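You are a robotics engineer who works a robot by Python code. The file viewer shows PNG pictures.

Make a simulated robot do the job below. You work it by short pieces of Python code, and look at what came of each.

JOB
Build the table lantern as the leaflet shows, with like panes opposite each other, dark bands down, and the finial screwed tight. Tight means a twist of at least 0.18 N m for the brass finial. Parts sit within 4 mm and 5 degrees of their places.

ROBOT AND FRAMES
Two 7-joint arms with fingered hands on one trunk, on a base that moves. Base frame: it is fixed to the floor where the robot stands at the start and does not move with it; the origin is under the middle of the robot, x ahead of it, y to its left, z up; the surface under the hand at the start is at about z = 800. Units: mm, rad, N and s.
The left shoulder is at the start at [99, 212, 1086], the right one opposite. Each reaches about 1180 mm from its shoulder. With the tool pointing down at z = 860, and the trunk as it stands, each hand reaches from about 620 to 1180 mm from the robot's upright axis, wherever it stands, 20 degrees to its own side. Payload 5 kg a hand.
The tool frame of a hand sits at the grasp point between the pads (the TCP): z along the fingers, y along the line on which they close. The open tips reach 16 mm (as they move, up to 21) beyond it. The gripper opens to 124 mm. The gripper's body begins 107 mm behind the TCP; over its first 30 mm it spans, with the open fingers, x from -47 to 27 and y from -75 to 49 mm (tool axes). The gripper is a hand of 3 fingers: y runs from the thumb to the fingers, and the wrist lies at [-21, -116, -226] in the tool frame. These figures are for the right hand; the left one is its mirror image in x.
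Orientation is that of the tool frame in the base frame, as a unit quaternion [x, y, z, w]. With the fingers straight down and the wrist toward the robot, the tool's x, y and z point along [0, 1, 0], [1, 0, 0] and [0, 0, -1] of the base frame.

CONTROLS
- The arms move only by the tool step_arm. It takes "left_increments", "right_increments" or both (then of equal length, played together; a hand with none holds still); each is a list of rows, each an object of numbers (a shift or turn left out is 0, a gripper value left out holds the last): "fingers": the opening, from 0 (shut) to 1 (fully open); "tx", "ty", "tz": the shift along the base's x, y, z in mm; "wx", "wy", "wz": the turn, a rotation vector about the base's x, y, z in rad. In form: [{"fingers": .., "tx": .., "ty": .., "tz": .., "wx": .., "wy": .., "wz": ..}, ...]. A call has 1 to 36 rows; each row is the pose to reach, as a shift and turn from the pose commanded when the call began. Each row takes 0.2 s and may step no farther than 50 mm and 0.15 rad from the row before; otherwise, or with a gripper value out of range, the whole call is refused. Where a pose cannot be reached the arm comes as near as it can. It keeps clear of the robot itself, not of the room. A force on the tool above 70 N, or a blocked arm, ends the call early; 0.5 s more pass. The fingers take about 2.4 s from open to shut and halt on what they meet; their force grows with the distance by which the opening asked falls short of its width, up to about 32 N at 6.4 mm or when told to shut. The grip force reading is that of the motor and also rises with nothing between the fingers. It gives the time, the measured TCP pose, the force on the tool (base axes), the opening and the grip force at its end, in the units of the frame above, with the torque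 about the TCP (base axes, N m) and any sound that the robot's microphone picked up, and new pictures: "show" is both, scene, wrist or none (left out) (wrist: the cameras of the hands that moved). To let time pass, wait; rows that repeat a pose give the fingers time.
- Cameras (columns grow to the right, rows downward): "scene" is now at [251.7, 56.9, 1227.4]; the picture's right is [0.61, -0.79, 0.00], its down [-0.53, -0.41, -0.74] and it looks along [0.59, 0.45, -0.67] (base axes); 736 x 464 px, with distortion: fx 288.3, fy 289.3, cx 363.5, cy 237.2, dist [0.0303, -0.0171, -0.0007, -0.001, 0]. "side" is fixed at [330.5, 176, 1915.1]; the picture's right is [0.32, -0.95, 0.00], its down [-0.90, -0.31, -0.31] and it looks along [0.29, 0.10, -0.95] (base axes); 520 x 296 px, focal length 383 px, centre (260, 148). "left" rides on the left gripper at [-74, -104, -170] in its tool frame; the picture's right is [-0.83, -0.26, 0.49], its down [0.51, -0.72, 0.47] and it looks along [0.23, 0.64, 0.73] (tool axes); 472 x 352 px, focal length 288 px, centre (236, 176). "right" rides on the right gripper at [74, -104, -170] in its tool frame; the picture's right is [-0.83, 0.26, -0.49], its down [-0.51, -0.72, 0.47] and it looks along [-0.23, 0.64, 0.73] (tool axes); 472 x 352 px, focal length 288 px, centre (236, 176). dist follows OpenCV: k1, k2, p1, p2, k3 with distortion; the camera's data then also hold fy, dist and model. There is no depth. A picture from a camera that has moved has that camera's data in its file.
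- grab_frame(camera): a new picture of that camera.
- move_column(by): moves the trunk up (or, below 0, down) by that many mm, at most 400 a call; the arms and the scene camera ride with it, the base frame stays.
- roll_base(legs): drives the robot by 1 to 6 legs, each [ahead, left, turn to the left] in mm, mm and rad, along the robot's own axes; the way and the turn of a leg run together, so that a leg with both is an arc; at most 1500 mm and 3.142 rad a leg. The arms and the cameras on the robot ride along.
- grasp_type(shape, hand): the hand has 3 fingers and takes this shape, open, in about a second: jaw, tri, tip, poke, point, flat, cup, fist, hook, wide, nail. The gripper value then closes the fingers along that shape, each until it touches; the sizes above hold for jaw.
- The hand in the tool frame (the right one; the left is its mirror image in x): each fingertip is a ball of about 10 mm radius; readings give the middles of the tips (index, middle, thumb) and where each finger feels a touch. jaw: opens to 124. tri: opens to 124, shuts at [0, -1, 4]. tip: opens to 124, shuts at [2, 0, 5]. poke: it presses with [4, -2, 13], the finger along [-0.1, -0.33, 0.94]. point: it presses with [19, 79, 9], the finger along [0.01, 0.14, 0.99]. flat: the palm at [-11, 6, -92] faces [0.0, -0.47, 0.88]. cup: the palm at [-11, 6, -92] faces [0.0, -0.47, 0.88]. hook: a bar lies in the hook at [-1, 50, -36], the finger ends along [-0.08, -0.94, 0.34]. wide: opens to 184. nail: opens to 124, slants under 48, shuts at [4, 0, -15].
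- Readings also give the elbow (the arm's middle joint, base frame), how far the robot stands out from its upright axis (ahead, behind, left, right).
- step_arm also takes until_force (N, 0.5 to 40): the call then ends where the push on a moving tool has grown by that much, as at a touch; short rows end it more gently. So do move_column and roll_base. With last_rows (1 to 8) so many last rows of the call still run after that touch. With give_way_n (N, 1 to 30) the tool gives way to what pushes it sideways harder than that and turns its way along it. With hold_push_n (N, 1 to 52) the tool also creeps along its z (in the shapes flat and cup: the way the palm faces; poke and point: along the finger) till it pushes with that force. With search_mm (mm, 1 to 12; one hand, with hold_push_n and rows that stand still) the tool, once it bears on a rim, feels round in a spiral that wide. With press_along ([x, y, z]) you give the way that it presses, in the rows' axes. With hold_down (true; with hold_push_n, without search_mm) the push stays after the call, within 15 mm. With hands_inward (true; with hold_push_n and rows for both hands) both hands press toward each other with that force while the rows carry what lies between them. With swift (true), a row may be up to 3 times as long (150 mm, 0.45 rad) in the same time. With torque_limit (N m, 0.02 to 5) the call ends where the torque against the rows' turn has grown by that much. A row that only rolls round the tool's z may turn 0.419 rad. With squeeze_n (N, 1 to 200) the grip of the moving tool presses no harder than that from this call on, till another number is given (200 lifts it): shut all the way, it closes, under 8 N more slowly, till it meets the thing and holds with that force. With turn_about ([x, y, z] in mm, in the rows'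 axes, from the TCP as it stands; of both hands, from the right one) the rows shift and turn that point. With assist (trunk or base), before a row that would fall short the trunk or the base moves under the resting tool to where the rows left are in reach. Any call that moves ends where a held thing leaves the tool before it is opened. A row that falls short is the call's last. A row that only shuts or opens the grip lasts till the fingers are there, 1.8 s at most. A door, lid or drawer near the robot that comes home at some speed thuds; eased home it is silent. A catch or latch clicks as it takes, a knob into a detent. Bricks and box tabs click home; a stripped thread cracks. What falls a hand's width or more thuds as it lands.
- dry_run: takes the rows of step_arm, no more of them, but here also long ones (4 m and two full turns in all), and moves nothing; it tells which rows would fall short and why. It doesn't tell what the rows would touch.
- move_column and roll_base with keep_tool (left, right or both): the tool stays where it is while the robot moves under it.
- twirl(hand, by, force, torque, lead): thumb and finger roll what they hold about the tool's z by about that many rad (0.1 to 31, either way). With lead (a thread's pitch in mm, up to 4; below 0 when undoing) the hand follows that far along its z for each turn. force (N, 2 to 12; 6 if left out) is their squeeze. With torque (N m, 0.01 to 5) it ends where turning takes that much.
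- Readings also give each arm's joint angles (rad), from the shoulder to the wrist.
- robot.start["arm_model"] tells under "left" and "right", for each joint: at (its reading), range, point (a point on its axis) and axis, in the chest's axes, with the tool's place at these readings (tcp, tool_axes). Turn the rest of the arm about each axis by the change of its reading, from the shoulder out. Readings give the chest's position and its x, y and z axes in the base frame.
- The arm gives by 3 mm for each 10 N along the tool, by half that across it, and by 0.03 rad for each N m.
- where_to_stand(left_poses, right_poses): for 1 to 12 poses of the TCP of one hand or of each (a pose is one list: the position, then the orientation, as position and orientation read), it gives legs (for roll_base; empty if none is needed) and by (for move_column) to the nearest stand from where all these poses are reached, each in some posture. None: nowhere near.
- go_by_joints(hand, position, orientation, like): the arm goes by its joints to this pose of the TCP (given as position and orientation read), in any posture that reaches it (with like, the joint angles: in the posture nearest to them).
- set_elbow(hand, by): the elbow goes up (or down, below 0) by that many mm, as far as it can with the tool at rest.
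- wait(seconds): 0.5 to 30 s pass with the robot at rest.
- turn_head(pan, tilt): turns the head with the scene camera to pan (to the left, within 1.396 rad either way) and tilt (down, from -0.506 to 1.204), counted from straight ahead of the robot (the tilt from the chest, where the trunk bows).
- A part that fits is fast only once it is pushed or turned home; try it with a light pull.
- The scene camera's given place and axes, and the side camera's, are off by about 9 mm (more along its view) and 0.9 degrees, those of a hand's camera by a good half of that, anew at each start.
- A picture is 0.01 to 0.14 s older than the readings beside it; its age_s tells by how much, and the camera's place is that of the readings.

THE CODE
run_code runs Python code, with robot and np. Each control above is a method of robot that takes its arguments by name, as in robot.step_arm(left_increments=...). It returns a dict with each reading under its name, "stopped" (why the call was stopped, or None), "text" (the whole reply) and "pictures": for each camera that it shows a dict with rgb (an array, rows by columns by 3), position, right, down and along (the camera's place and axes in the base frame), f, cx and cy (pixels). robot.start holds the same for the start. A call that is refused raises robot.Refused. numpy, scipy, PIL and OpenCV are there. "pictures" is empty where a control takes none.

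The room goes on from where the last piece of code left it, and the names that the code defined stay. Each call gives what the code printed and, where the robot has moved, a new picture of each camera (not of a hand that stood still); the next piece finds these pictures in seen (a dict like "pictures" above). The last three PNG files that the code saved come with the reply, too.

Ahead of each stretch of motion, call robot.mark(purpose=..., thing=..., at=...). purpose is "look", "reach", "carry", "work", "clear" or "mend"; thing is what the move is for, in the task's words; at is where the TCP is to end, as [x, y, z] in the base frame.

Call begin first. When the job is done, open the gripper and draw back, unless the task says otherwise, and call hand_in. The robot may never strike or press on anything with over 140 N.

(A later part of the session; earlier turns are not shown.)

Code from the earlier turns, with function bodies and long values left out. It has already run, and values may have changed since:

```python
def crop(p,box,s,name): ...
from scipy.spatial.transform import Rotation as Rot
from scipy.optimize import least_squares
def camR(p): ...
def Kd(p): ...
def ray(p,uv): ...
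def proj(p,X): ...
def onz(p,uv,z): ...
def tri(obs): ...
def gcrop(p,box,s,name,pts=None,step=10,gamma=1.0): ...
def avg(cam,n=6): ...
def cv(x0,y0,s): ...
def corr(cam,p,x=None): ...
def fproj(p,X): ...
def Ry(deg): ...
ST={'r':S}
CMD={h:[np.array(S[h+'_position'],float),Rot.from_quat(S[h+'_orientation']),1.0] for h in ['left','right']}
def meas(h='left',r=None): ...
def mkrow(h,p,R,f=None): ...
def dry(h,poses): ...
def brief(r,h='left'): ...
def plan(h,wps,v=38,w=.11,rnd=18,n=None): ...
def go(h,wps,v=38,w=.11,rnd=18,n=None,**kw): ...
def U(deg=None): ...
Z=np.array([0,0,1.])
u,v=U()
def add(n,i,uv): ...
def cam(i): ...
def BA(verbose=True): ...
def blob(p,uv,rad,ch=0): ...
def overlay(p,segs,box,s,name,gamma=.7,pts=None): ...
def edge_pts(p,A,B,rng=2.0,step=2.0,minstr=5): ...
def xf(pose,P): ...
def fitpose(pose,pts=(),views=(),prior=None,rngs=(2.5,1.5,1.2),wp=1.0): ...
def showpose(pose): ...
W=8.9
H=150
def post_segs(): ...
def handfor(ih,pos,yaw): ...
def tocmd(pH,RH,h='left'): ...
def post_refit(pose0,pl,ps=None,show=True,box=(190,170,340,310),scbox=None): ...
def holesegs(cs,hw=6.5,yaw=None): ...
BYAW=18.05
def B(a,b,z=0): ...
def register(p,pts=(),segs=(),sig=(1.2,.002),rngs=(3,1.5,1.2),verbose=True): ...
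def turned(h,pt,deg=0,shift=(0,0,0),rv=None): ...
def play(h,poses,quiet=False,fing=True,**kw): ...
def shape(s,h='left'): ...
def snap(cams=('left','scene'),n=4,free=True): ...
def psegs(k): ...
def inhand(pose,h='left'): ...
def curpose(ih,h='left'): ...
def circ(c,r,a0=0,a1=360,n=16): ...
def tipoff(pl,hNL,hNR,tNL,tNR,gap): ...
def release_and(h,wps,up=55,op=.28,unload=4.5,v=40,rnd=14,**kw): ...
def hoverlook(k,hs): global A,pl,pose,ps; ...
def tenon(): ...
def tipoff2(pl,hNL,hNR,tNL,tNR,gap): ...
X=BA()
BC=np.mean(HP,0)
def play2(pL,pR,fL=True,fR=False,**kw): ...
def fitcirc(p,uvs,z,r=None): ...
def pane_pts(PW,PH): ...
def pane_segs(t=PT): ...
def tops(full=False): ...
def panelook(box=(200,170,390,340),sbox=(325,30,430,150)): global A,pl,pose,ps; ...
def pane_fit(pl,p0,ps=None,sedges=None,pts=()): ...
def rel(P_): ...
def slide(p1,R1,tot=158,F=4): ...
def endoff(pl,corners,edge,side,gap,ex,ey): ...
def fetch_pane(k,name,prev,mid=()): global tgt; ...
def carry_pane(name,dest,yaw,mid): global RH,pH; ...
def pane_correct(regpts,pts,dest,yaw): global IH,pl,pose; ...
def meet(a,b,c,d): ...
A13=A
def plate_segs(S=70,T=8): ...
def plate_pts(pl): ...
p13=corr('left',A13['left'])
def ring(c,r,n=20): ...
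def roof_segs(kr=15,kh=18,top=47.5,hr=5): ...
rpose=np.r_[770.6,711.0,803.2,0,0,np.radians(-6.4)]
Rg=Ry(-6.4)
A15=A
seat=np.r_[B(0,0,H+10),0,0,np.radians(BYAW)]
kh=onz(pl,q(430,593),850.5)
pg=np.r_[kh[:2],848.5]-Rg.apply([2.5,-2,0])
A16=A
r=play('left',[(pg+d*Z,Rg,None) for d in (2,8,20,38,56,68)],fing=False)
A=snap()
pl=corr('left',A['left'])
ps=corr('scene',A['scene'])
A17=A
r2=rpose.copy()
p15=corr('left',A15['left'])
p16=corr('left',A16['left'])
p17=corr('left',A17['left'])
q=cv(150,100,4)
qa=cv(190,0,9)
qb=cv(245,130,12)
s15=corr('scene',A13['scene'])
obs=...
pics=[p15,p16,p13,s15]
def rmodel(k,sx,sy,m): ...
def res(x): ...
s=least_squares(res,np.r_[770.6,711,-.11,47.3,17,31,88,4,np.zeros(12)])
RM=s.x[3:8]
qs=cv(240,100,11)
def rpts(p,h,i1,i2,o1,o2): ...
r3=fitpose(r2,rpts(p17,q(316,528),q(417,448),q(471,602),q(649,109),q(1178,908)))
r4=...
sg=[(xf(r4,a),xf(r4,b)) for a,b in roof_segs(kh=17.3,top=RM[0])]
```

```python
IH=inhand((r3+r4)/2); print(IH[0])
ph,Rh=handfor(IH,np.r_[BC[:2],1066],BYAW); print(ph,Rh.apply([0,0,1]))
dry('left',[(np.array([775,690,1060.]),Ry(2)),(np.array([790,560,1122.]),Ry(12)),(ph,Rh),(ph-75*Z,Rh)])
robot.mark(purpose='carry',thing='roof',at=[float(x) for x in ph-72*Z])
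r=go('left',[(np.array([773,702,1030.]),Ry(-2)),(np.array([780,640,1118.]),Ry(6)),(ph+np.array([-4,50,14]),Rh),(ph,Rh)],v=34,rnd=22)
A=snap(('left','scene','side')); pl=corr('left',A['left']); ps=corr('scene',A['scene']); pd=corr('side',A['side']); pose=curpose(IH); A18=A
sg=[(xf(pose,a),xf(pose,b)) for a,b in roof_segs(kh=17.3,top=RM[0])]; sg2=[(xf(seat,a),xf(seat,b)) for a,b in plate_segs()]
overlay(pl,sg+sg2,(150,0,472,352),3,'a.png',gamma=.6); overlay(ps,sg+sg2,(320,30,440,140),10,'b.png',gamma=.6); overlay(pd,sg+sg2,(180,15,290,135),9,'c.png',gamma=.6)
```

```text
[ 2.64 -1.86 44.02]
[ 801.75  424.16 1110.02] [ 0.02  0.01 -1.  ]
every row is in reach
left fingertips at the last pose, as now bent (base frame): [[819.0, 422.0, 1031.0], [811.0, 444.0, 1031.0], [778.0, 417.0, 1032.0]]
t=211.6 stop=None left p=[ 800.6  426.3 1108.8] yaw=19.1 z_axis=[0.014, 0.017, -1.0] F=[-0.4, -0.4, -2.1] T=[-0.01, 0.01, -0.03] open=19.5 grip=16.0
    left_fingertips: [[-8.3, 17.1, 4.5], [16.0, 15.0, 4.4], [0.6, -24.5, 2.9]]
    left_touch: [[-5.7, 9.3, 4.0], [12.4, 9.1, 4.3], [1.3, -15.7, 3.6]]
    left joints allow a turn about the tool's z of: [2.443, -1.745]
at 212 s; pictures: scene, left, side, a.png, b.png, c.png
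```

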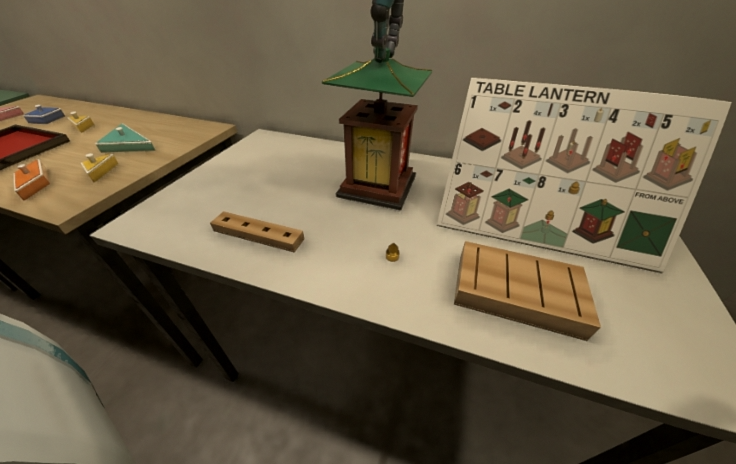

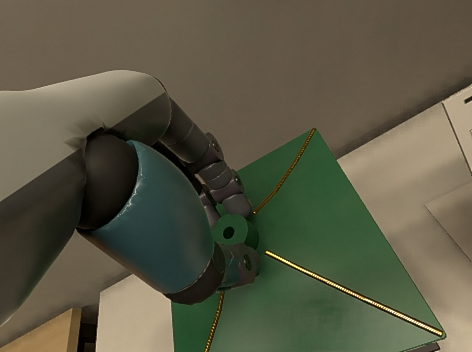

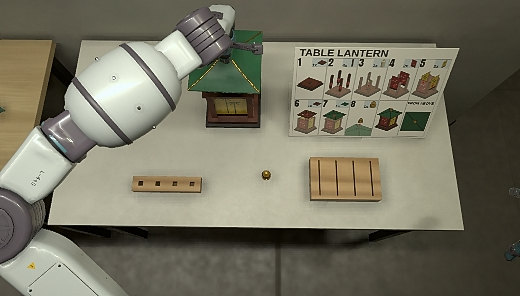

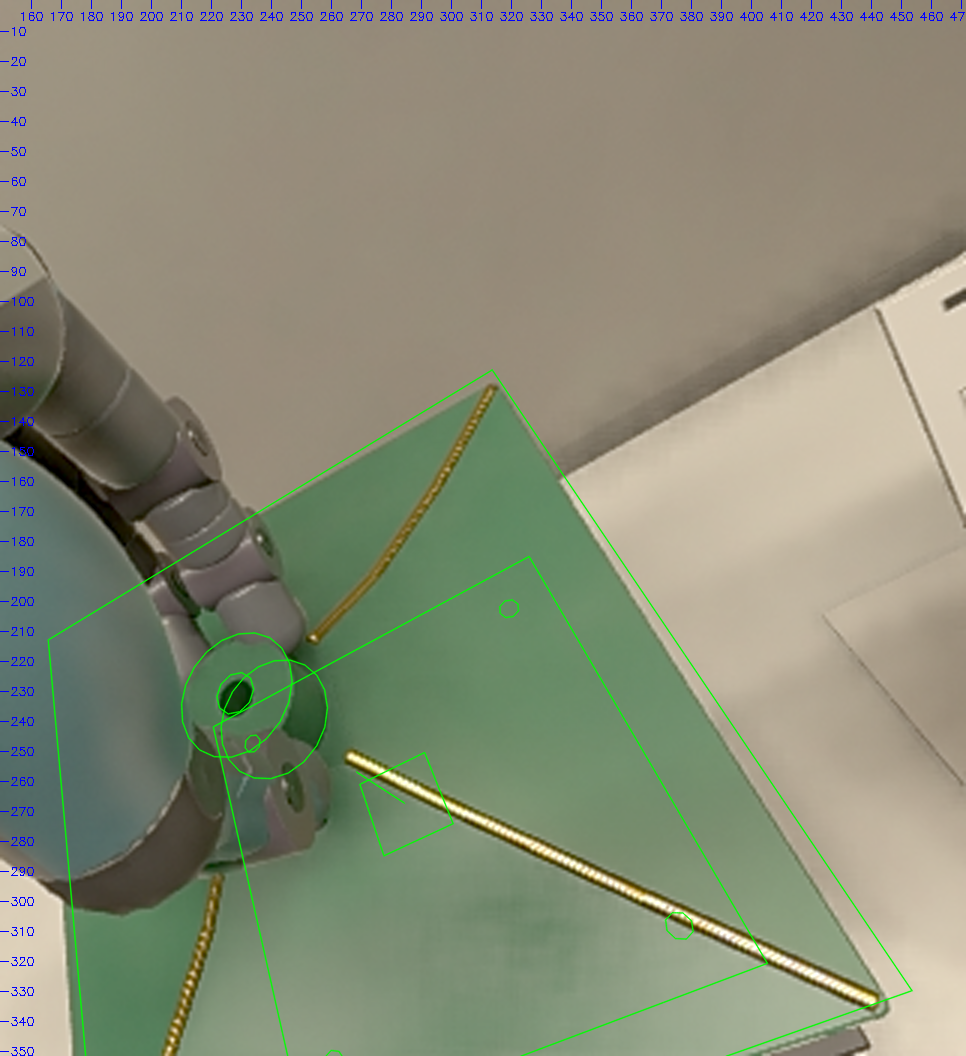

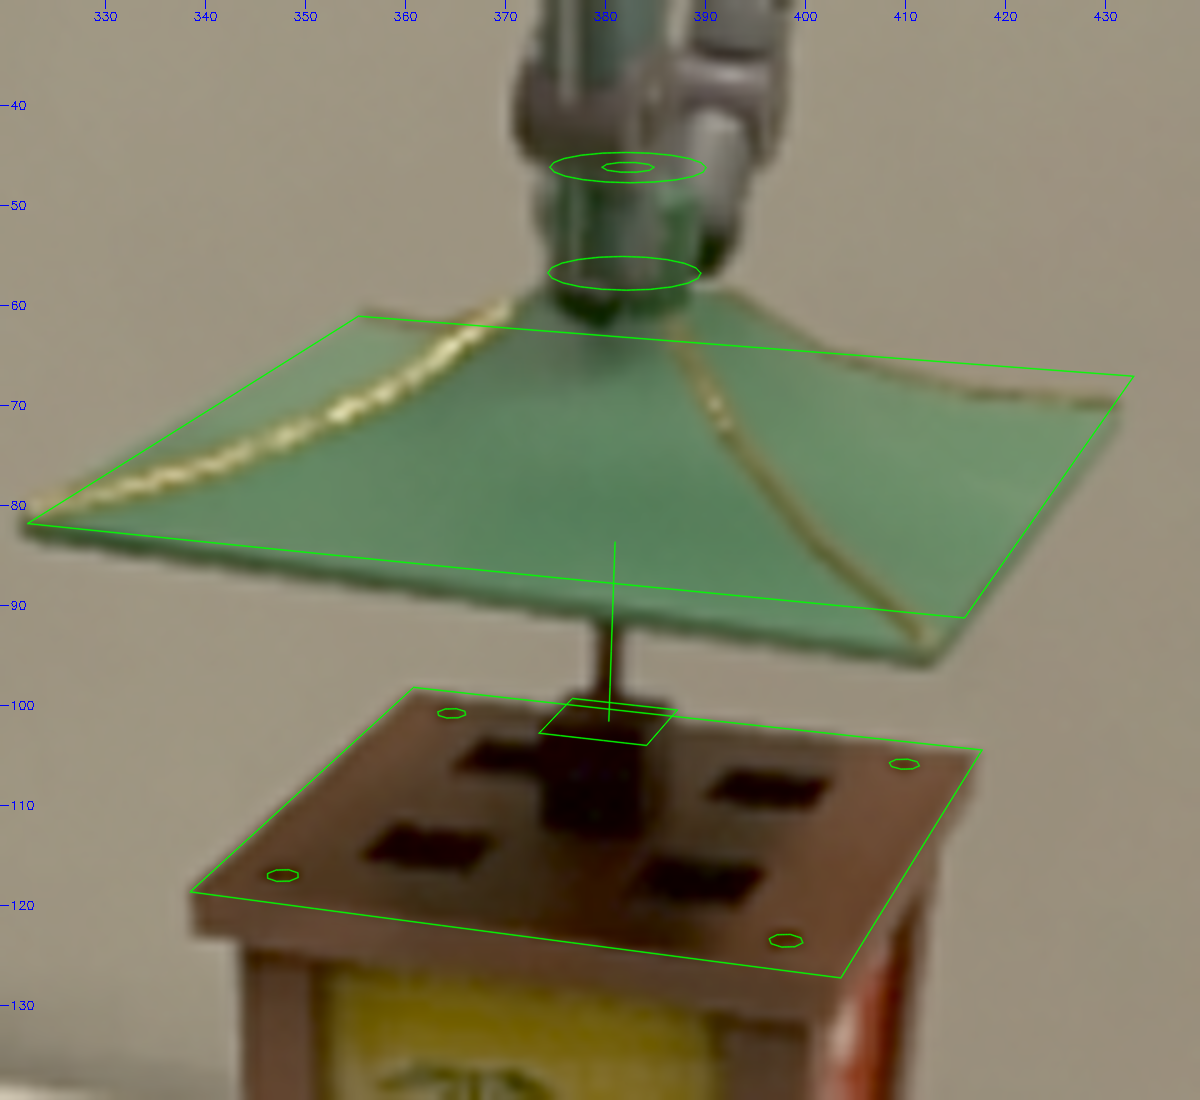

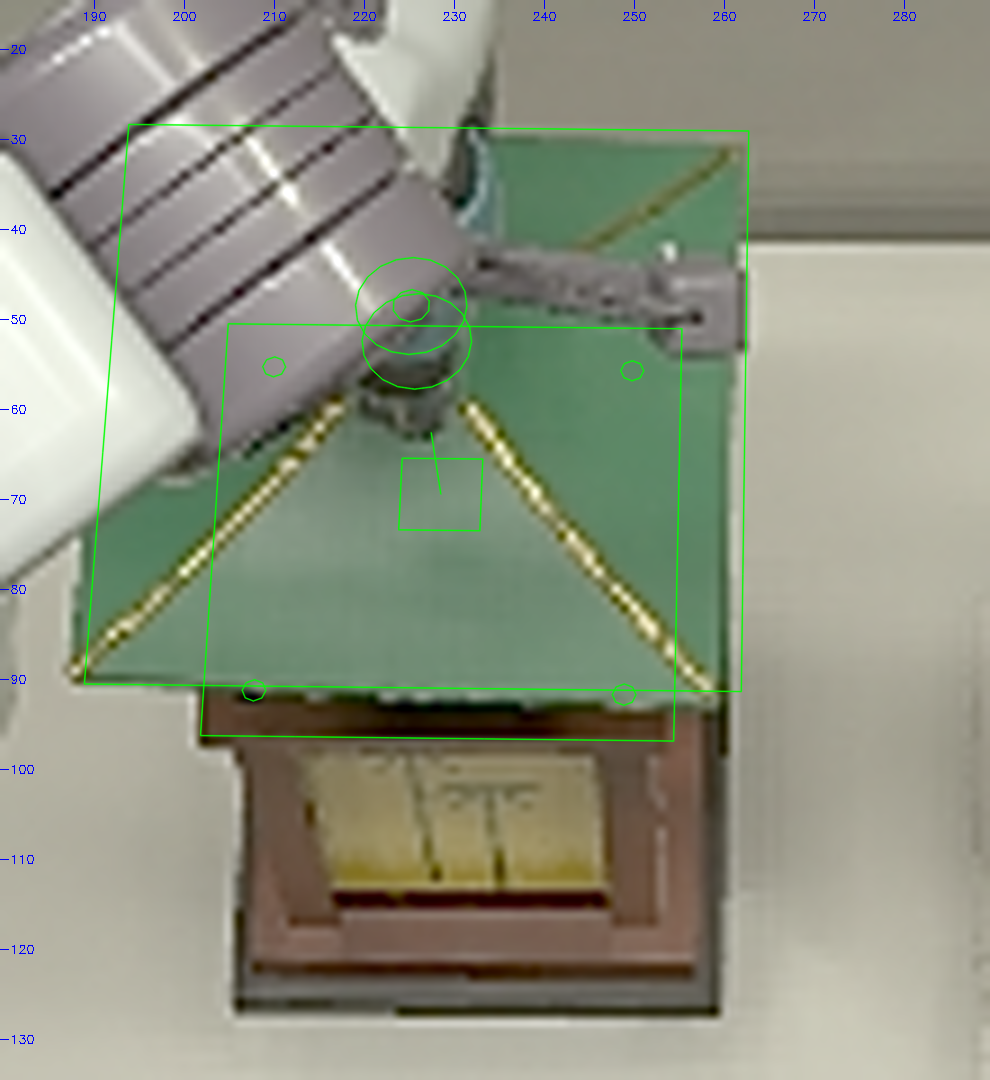

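```python
q=cv(150,0,3); qs=cv(320,30,10); qd=cv(180,15,9)
gcrop(A['left'],(215,200,280,265),14,'a.png',gamma=.6)
psr=register(ps,[(xf(seat,(-55,55,0)),qs(281,874)),(xf(seat,(-55,-55,0)),qs(783,940)),(xf(seat,(55,-55,0)),qs(903,763)),(xf(seat,(-70,70,0)),qs(190,893)),(xf(seat,(70,-70,0)),qs(980,752)),(xf(seat,(0,0,30)),qs(608,668))],sig=(1,.002))
pdr=register(pd,[(X['cNL'],qd(250,962)),(X['cNR'],qd(697,966)),(xf(seat,(-70,70,0)),qd(198,731))],sig=(1,.002))
o=lambda a,b: rmodel('o',a,b,RM); i_=lambda a,b: rmodel('i',a,b,RM)
ptsL=rpts(pl,q(235,697),q(314,639),q(350,757),q(494,388),q(874,1002))
ptsS=[(psr,o(-1,-1),qs(921,638)),(psr,o(1,-1),qs(1117,403)),(psr,o(-1,1),qs(28,512)),(psr,o(1,1),qs(362,313)),(psr,i_(-1,1),qs(505,308)),(psr,i_(1,-1),qs(733,295)),(psr,i_(-1,-1),qs(676,326))]
ptsD=[(pdr,o(-1,1),qd(74,670)),(pdr,o(-1,-1),qd(712,692)),(pdr,o(1,-1),qd(731,152)),(pdr,i_(-1,1),qd(338,406)),(pdr,i_(-1,-1),qd(471,408))]
def show2(po): showpose(po); print('   hole low/top',rel(xf(po,(0,0,25))),rel(xf(po,(0,0,47.3))))
for pts in (ptsL,ptsS+ptsD,ptsL+ptsS+ptsD):
    po=fitpose(pose,pts); show2(po)
sg=[(xf(po,a),xf(po,b)) for a,b in roof_segs(kh=17.3,top=RM[0])]
overlay(psr,sg+sg2,(320,30,440,140),10,'b.png',gamma=.6,pts=None); overlay(pdr,sg+sg2,(180,15,290,135),9,'c.png',gamma=.6)
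```

```text
register [ 0.11  0.07 -0.07] [-0.   -0.26 -0.03] rms 0.14
register [0.07 0.07 0.21] [-0.35 -0.33  0.28] rms 0.27
fit rms 0.17 n 10
origin [ 798.76  427.98 1064.5 ] yaw 16.8 axis (deg) [ 0.63 -0.98]
   hole low/top [ -0.46   1.1  106.05] [ -0.34   0.66 128.35]
fit rms 0.55 n 24
origin [ 798.89  429.02 1062.21] yaw 16.9 axis (deg) [ 0.46 -1.59]
   hole low/top [ -0.17   1.81 103.75] [ -0.19   1.16 126.04]
fit rms 0.65 n 34
origin [ 799.28  428.54 1063.  ] yaw 16.6 axis (deg) [ 0.3  -1.17]
   hole low/top [  0.05   1.43 104.55] [  0.02   0.96 126.84]
at 212 s; pictures: a.png, b.png, c.png
```

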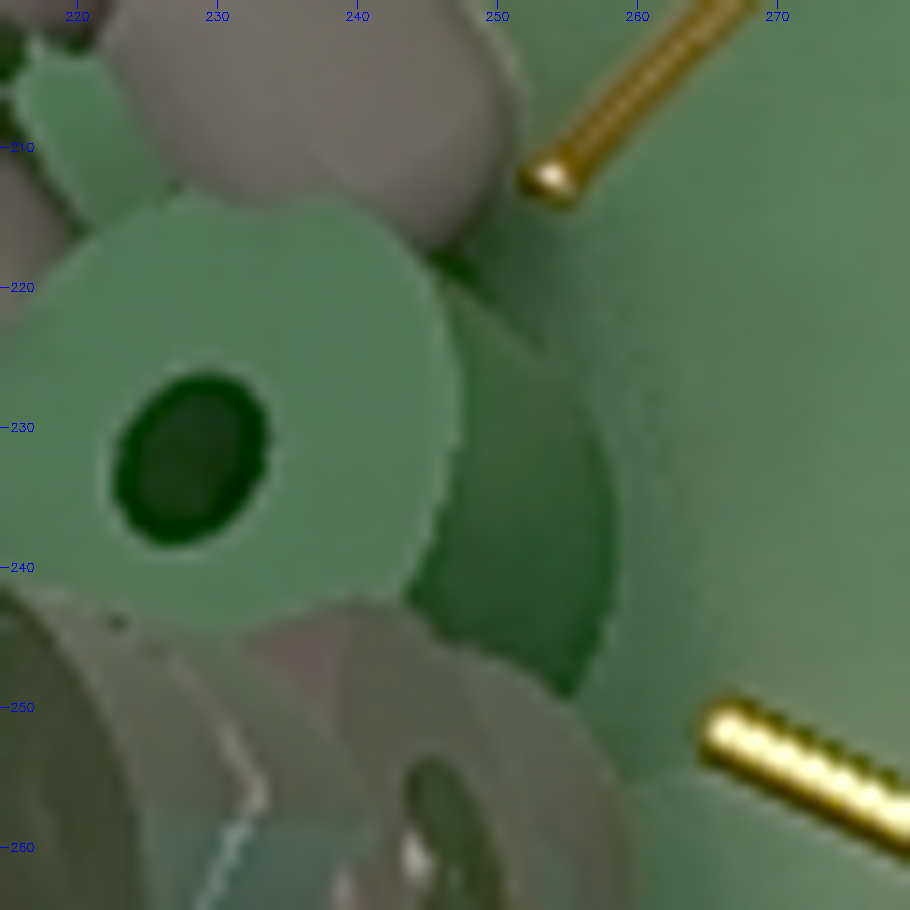

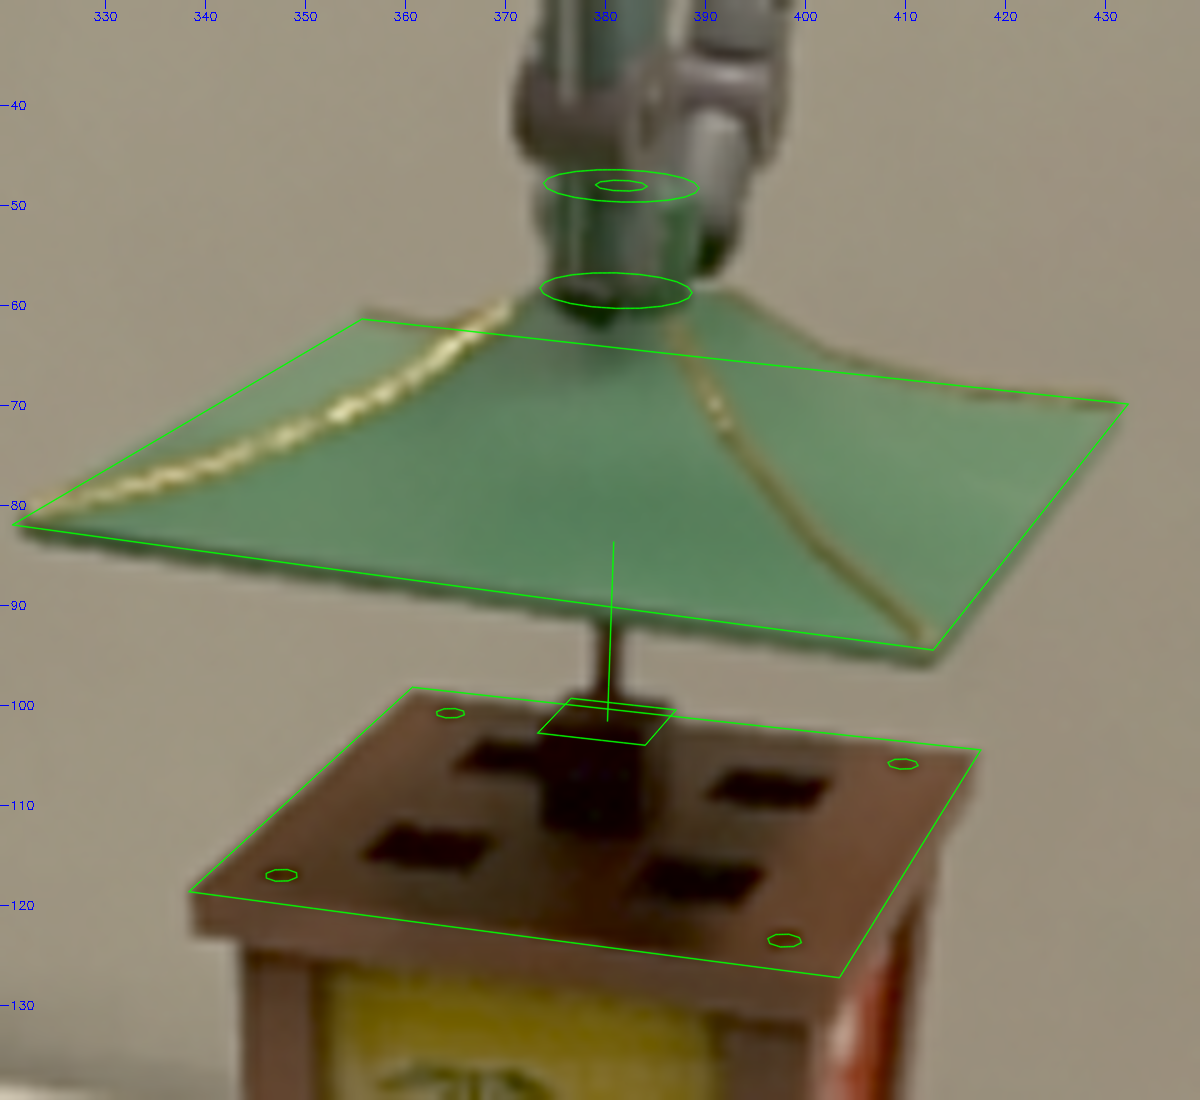

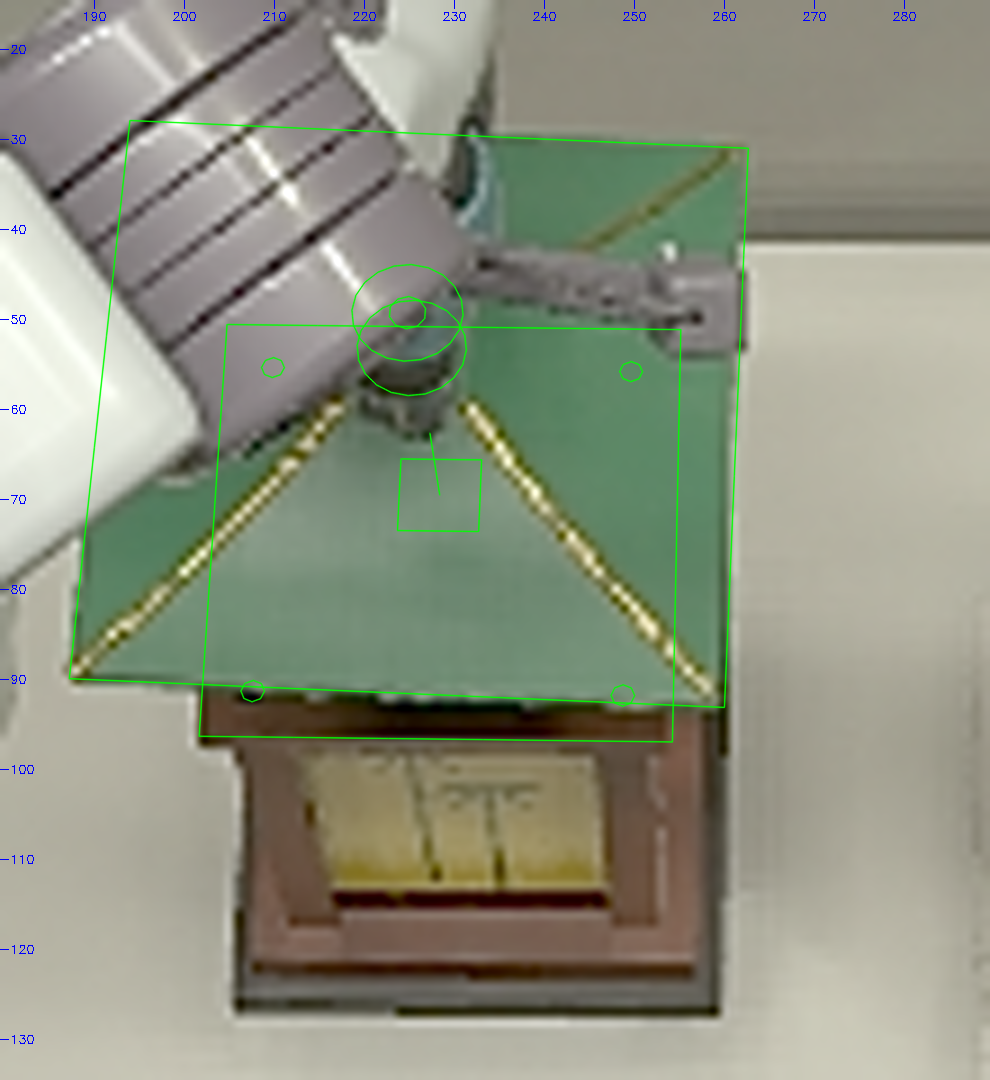

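```python
Rw=Rot.from_euler('z',BYAW,degrees=True)*Rot.from_rotvec(po[3:]).inv(); hp=xf(po,(0,0,30))
p1,R1=turned('left',hp,rv=Rw.as_rotvec(),shift=np.r_[(BC-hp)[:2],0]+0.1*v)
r=play('left',[(p1-d*Z,R1,None) for d in (3,8,13,18,23,28,33,37,41,45,50,55,60,64,68,71,74,77,80)],fing=False,until_force=3.5); print('sank',p1[2]-CMD['left'][0][2])
A=snap(('left','scene','side'),free=False); pl=corr('left',A['left']); ps=corr('scene',A['scene']); pd=corr('side',A['side'])
gcrop(pl,(200,190,290,280),10,'a.png',gamma=.6); overlay(ps,sg2,(320,50,440,150),10,'b.png',gamma=.6)
```

```text
t=215.5 stop=stopped in row 17 (left hand): the force on the tool changed by as much as was asked; the commanded pose now lies on the row's line, as far along as the tool got left p=[ 802.2  424.6 1043.2] yaw=20.5 z_axis=[0.021, -0.005, -1.0] F=[0.4, 0.8, -2.3] T=[-0.01, 0.03, 0.03] open=17.7 grip=15.2
    left_fingertips: [[-8.8, 14.6, 5.2], [16.2, 15.8, 5.0], [0.9, -23.9, 4.6]]
    left_touch: [[-6.1, 8.9, 4.5], [12.7, 9.0, 4.9], [2.9, -16.7, 3.6]]
    left joints allow a turn about the tool's z of: [2.967, -2.094]
    stopped in row 17 (left hand): the force on the tool changed by as much as was asked; the commanded pose now lies on the row's line, as far along as the tool got
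sank 67.0
at 216 s; pictures: scene, left, side, a.png, b.png
```

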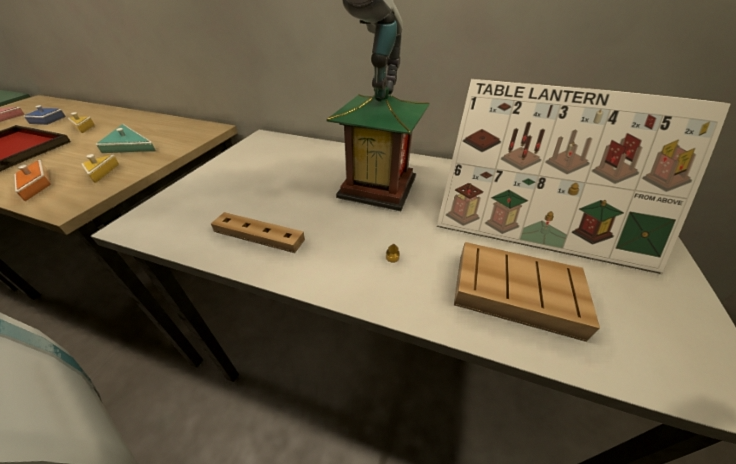

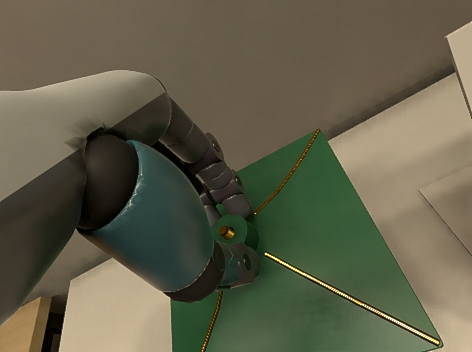

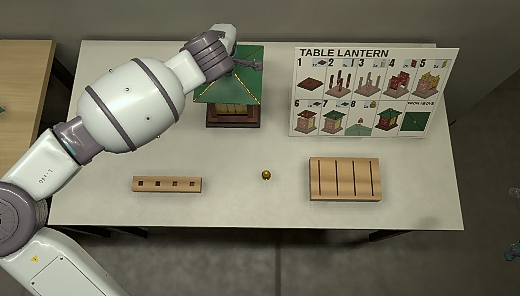

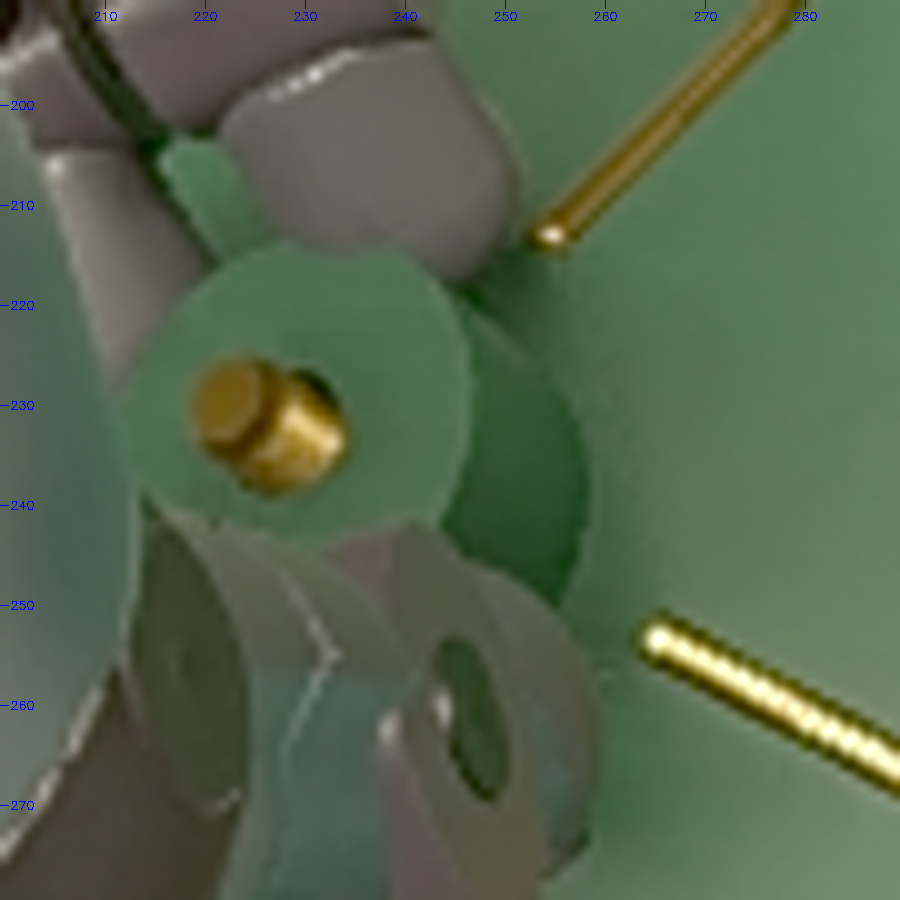

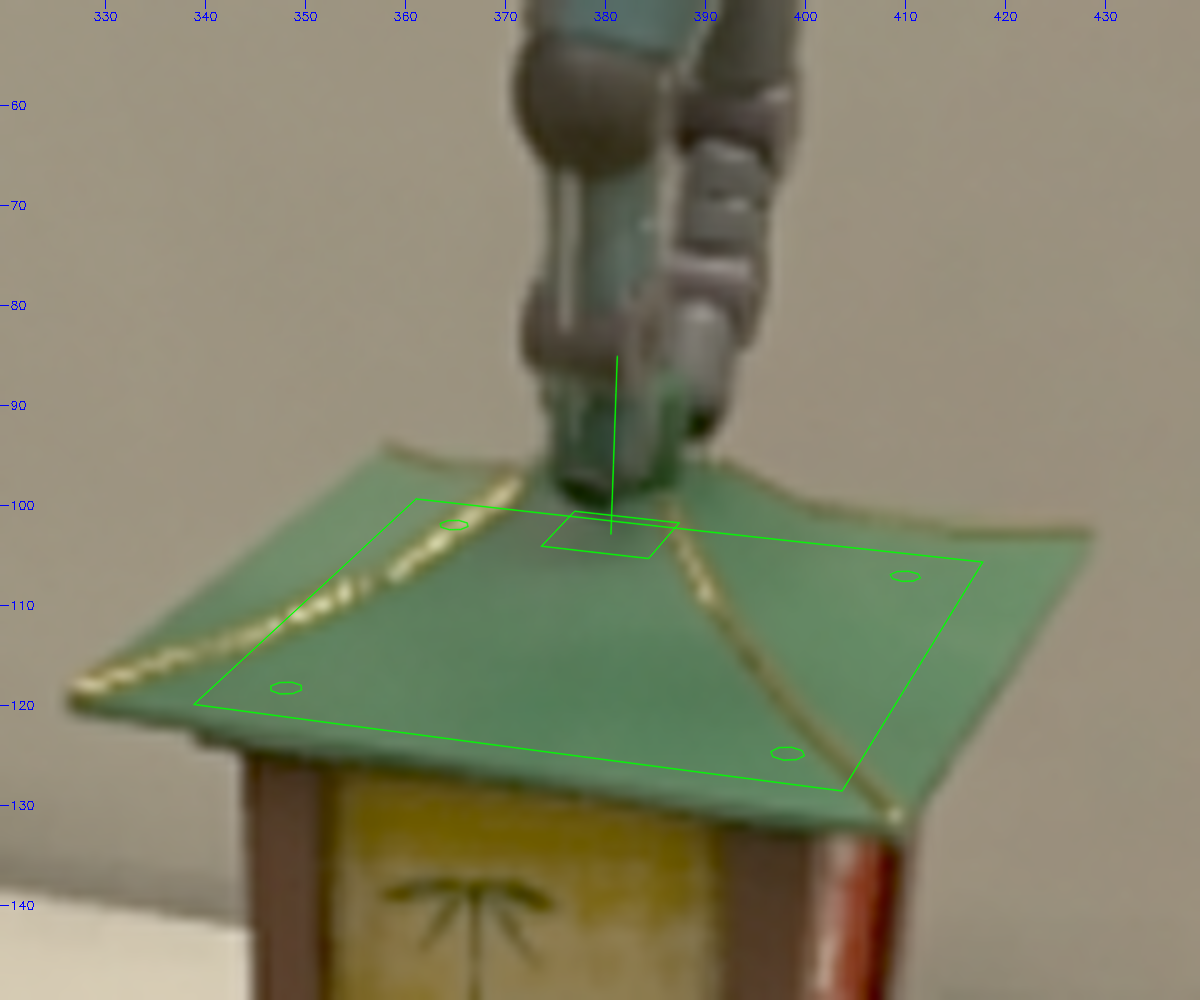

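```python
gcrop(A['left'],(150,100,470,352),4,'a.png',gamma=.6); gcrop(A['side'],(180,25,290,135),9,'c.png',gamma=.6); print(ST['r']['text'])
```

```text
t: 215.5
left_position: [802.2, 424.6, 1043.2]
left_orientation: [0.57, 0.821, 0.004, 0.01]
left_ft_force: [0.4, 0.8, -2.3]
left_ft_torque: [-0.01, 0.03, 0.03]
left_opening: 17.7
left_grasp_force: 15.2
left_shape: jaw
left_fingertips: [[-8.8, 14.6, 5.2], [16.2, 15.8, 5.0], [0.9, -23.9, 4.6]]
left_touch: [[-6.1, 8.9, 4.5], [12.7, 9.0, 4.9], [2.9, -16.7, 3.6]]
left_joint angles: [-0.01, 2.136, 0.716, 1.77, 1.44, -1.087, 1.066]
left_elbow: [286.0, 605.2, 1293.8]
right_position: [619.6, -317.3, 1061.0]
right_orientation: [0.707, 0.707, 0.0, 0.001]
right_ft_force: [0.6, -1.2, 0.4]
right_ft_torque: [0.0, 0.01, -0.03]
right_opening: 123.8
right_grasp_force: 0.0
right_shape: jaw
right_fingertips: [[9.4, 70.7, 4.4], [-15.4, 72.4, 4.7], [0.7, -71.7, 2.0]]
right_joint angles: [2.093, 1.269, -0.934, 2.232, 1.353, -1.623, 0.888]
right_elbow: [270.1, -660.3, 1089.3]
left joints allow a turn about the tool's z of: [2.967, -2.094]
trunk travel left (down, up): [-276.0, 288.0]
robot x, y, heading: [1.3, -1.2, 0.004]
stands out: [862.0, 297.0, 698.0, 749.0]
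chest position: [81.5, 1.4, 1097.7]
chest axes: [[0.8075, -0.0001, -0.5898], [0.0, 1.0, -0.0001], [0.5898, 0.0001, 0.8075]]
head pan, tilt: [0.656, 0.73]
stopped in row 17 (left hand): the force on the tool changed by as much as was asked; the commanded pose now lies on the row's line, as far along as the tool got
at 216 s; pictures: a.png, c.png
```

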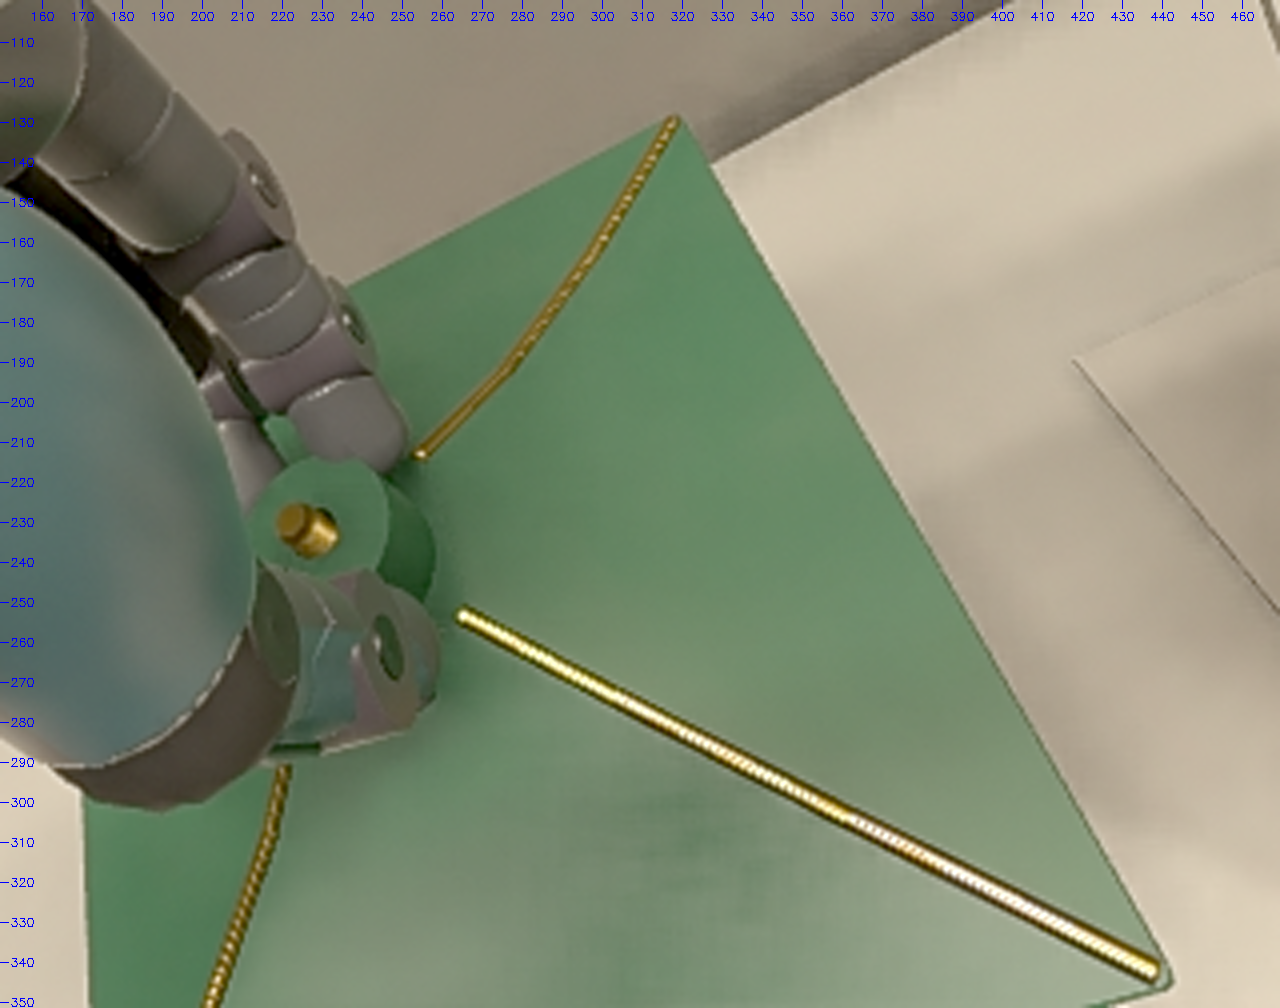

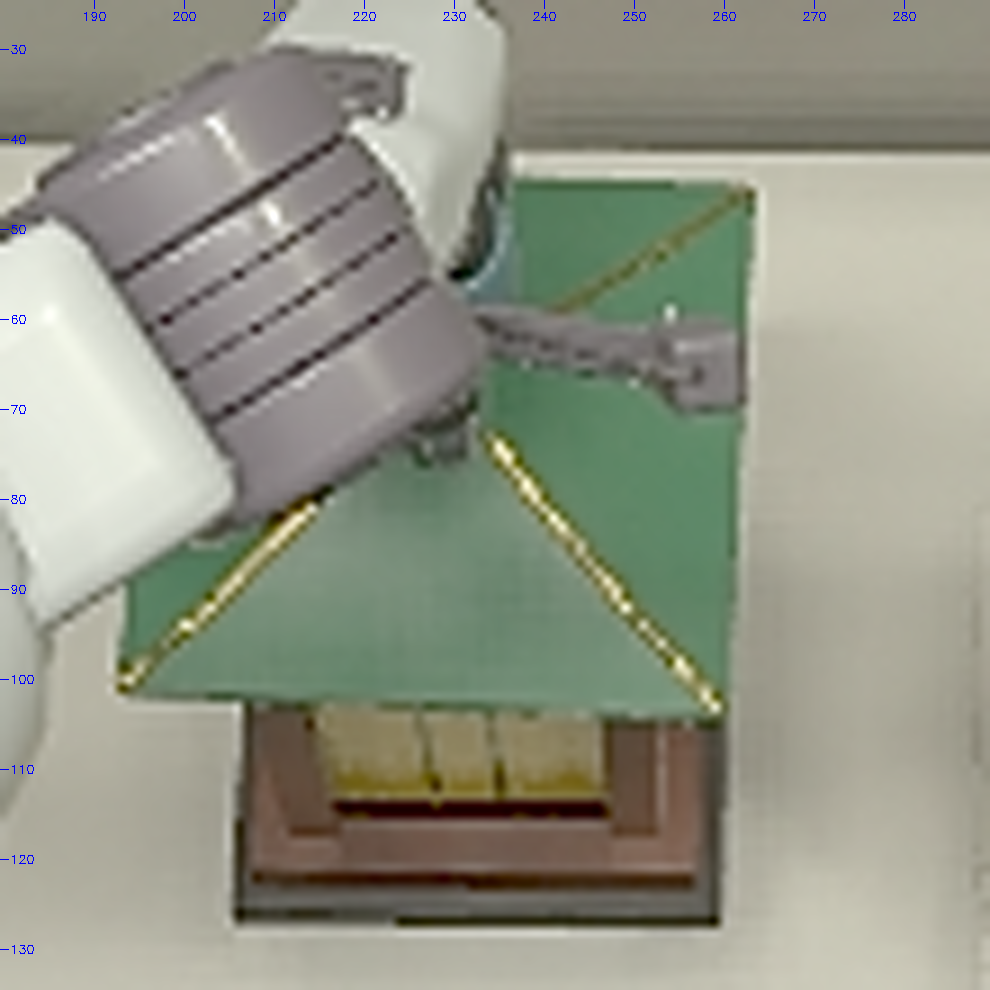

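```python
q=cv(150,100,4); qs=cv(320,50,10); qd=cv(180,25,9); qa=cv(200,190,10)
ptsL=rpts(pl,qa(288,432),q(420,455),q(463,615),q(674,121),q(1153,972))
psr=register(ps,[(B(-55-W,55+W,H-30),None)][:0],segs=[(B(-55-W,55+W,10),B(-55-W,55+W,130)),(X['cNL'],X['cNR'])],sig=(1,.002))
ptsS=[(psr,o(-1,-1),qs(896,815)),(psr,o(1,-1),qs(1089,534)),(psr,o(-1,1),qs(78,692)),(psr,o(1,1),qs(387,447)),(psr,i_(-1,1),qs(515,486)),(psr,i_(1,-1),qs(727,469))]
ptsD=[(pd,o(-1,1),qd(125,684)),(pd,o(-1,-1),qd(715,707)),(pd,o(1,-1),qd(746,193)),(pd,i_(-1,-1),qd(496,443))]
pose=po.copy(); pose[2]-=67
for pts in (ptsL,ptsS+ptsD,ptsL+ptsS+ptsD):
    po5=fitpose(pose,pts); show2(po5)
zs=np.arange(0,14,.1); poL=fitpose(pose,ptsL); e=[np.linalg.norm(proj(pl,xf(poL,(0,0,47.3+z)))-qa(232,402)) for z in zs]; print('stud above knob',zs[np.argmin(e)],min(e))
```

```text
register [-0.38 -0.34 -0.08] [-1.07  0.84  0.47] rms 0.1
fit rms 0.12 n 10
origin [799.5  425.76 999.18] yaw 16.0 axis (deg) [ 0.07 -0.28]
   hole low/top [-0.57 -0.88 40.73] [-0.58 -1.   63.03]
fit rms 0.5 n 20
origin [798.15 426.02 997.83] yaw 16.2 axis (deg) [ 0.28 -0.16]
   hole low/top [-1.67 -0.2  39.38] [-1.59 -0.29 61.68]
fit rms 0.55 n 30
origin [799.56 425.91 998.15] yaw 16.0 axis (deg) [0.17 0.07]
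   hole low/top [-0.38 -0.62 39.7 ] [-0.31 -0.62 62.  ]
fit rms 0.12 n 10
stud above knob 6.6000000000000005 0.7041859250516175
at 216 s; pictures: none, as the robot has not moved
```

```python
p1,R1=turned('left',xf(po5,(0,0,30)),deg=2.6,shift=0.3*u+0.4*v)
r=play('left',[(p1-d*Z,R1,None) for d in (0.3,1.2,2,3,4,5,6)],fing=False,until_force=4); print('sank',p1[2]-CMD['left'][0][2])
A=snap(('left','scene','side'),free=False); pl=corr('left',A['left']); ps=corr('scene',A['scene']); pd=corr('side',A['side'])
gcrop(A['left'],(150,100,470,352),4,'a.png',gamma=.6); gcrop(ps,(320,50,440,150),10,'b.png',gamma=.6); gcrop(pl,(200,190,290,280),10,'c.png',gamma=.6)
```

```text
t=216.9 stop=stopped in row 4 (left hand): the force on the tool changed by as much as was asked; the commanded pose now lies on the row's line, as far along as the tool got left p=[ 802.1  424.9 1043. ] yaw=23.1 z_axis=[0.021, -0.004, -1.0] F=[0.6, -0.1, -1.5] T=[-0.01, 0.0, 0.01] open=17.7 grip=15.8
    left_fingertips: [[-8.8, 14.6, 5.2], [14.9, 15.6, 5.0], [0.9, -23.9, 4.6]]
    left_touch: [[-6.1, 8.9, 4.4], [12.4, 8.7, 5.0], [1.6, -17.5, 4.6]]
    left joints allow a turn about the tool's z of: [2.967, -1.92]
    stopped in row 4 (left hand): the force on the tool changed by as much as was asked; the commanded pose now lies on the row's line, as far along as the tool got
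sank 0.2999999999999545
at 217 s; pictures: scene, side, a.png, b.png, c.png
```

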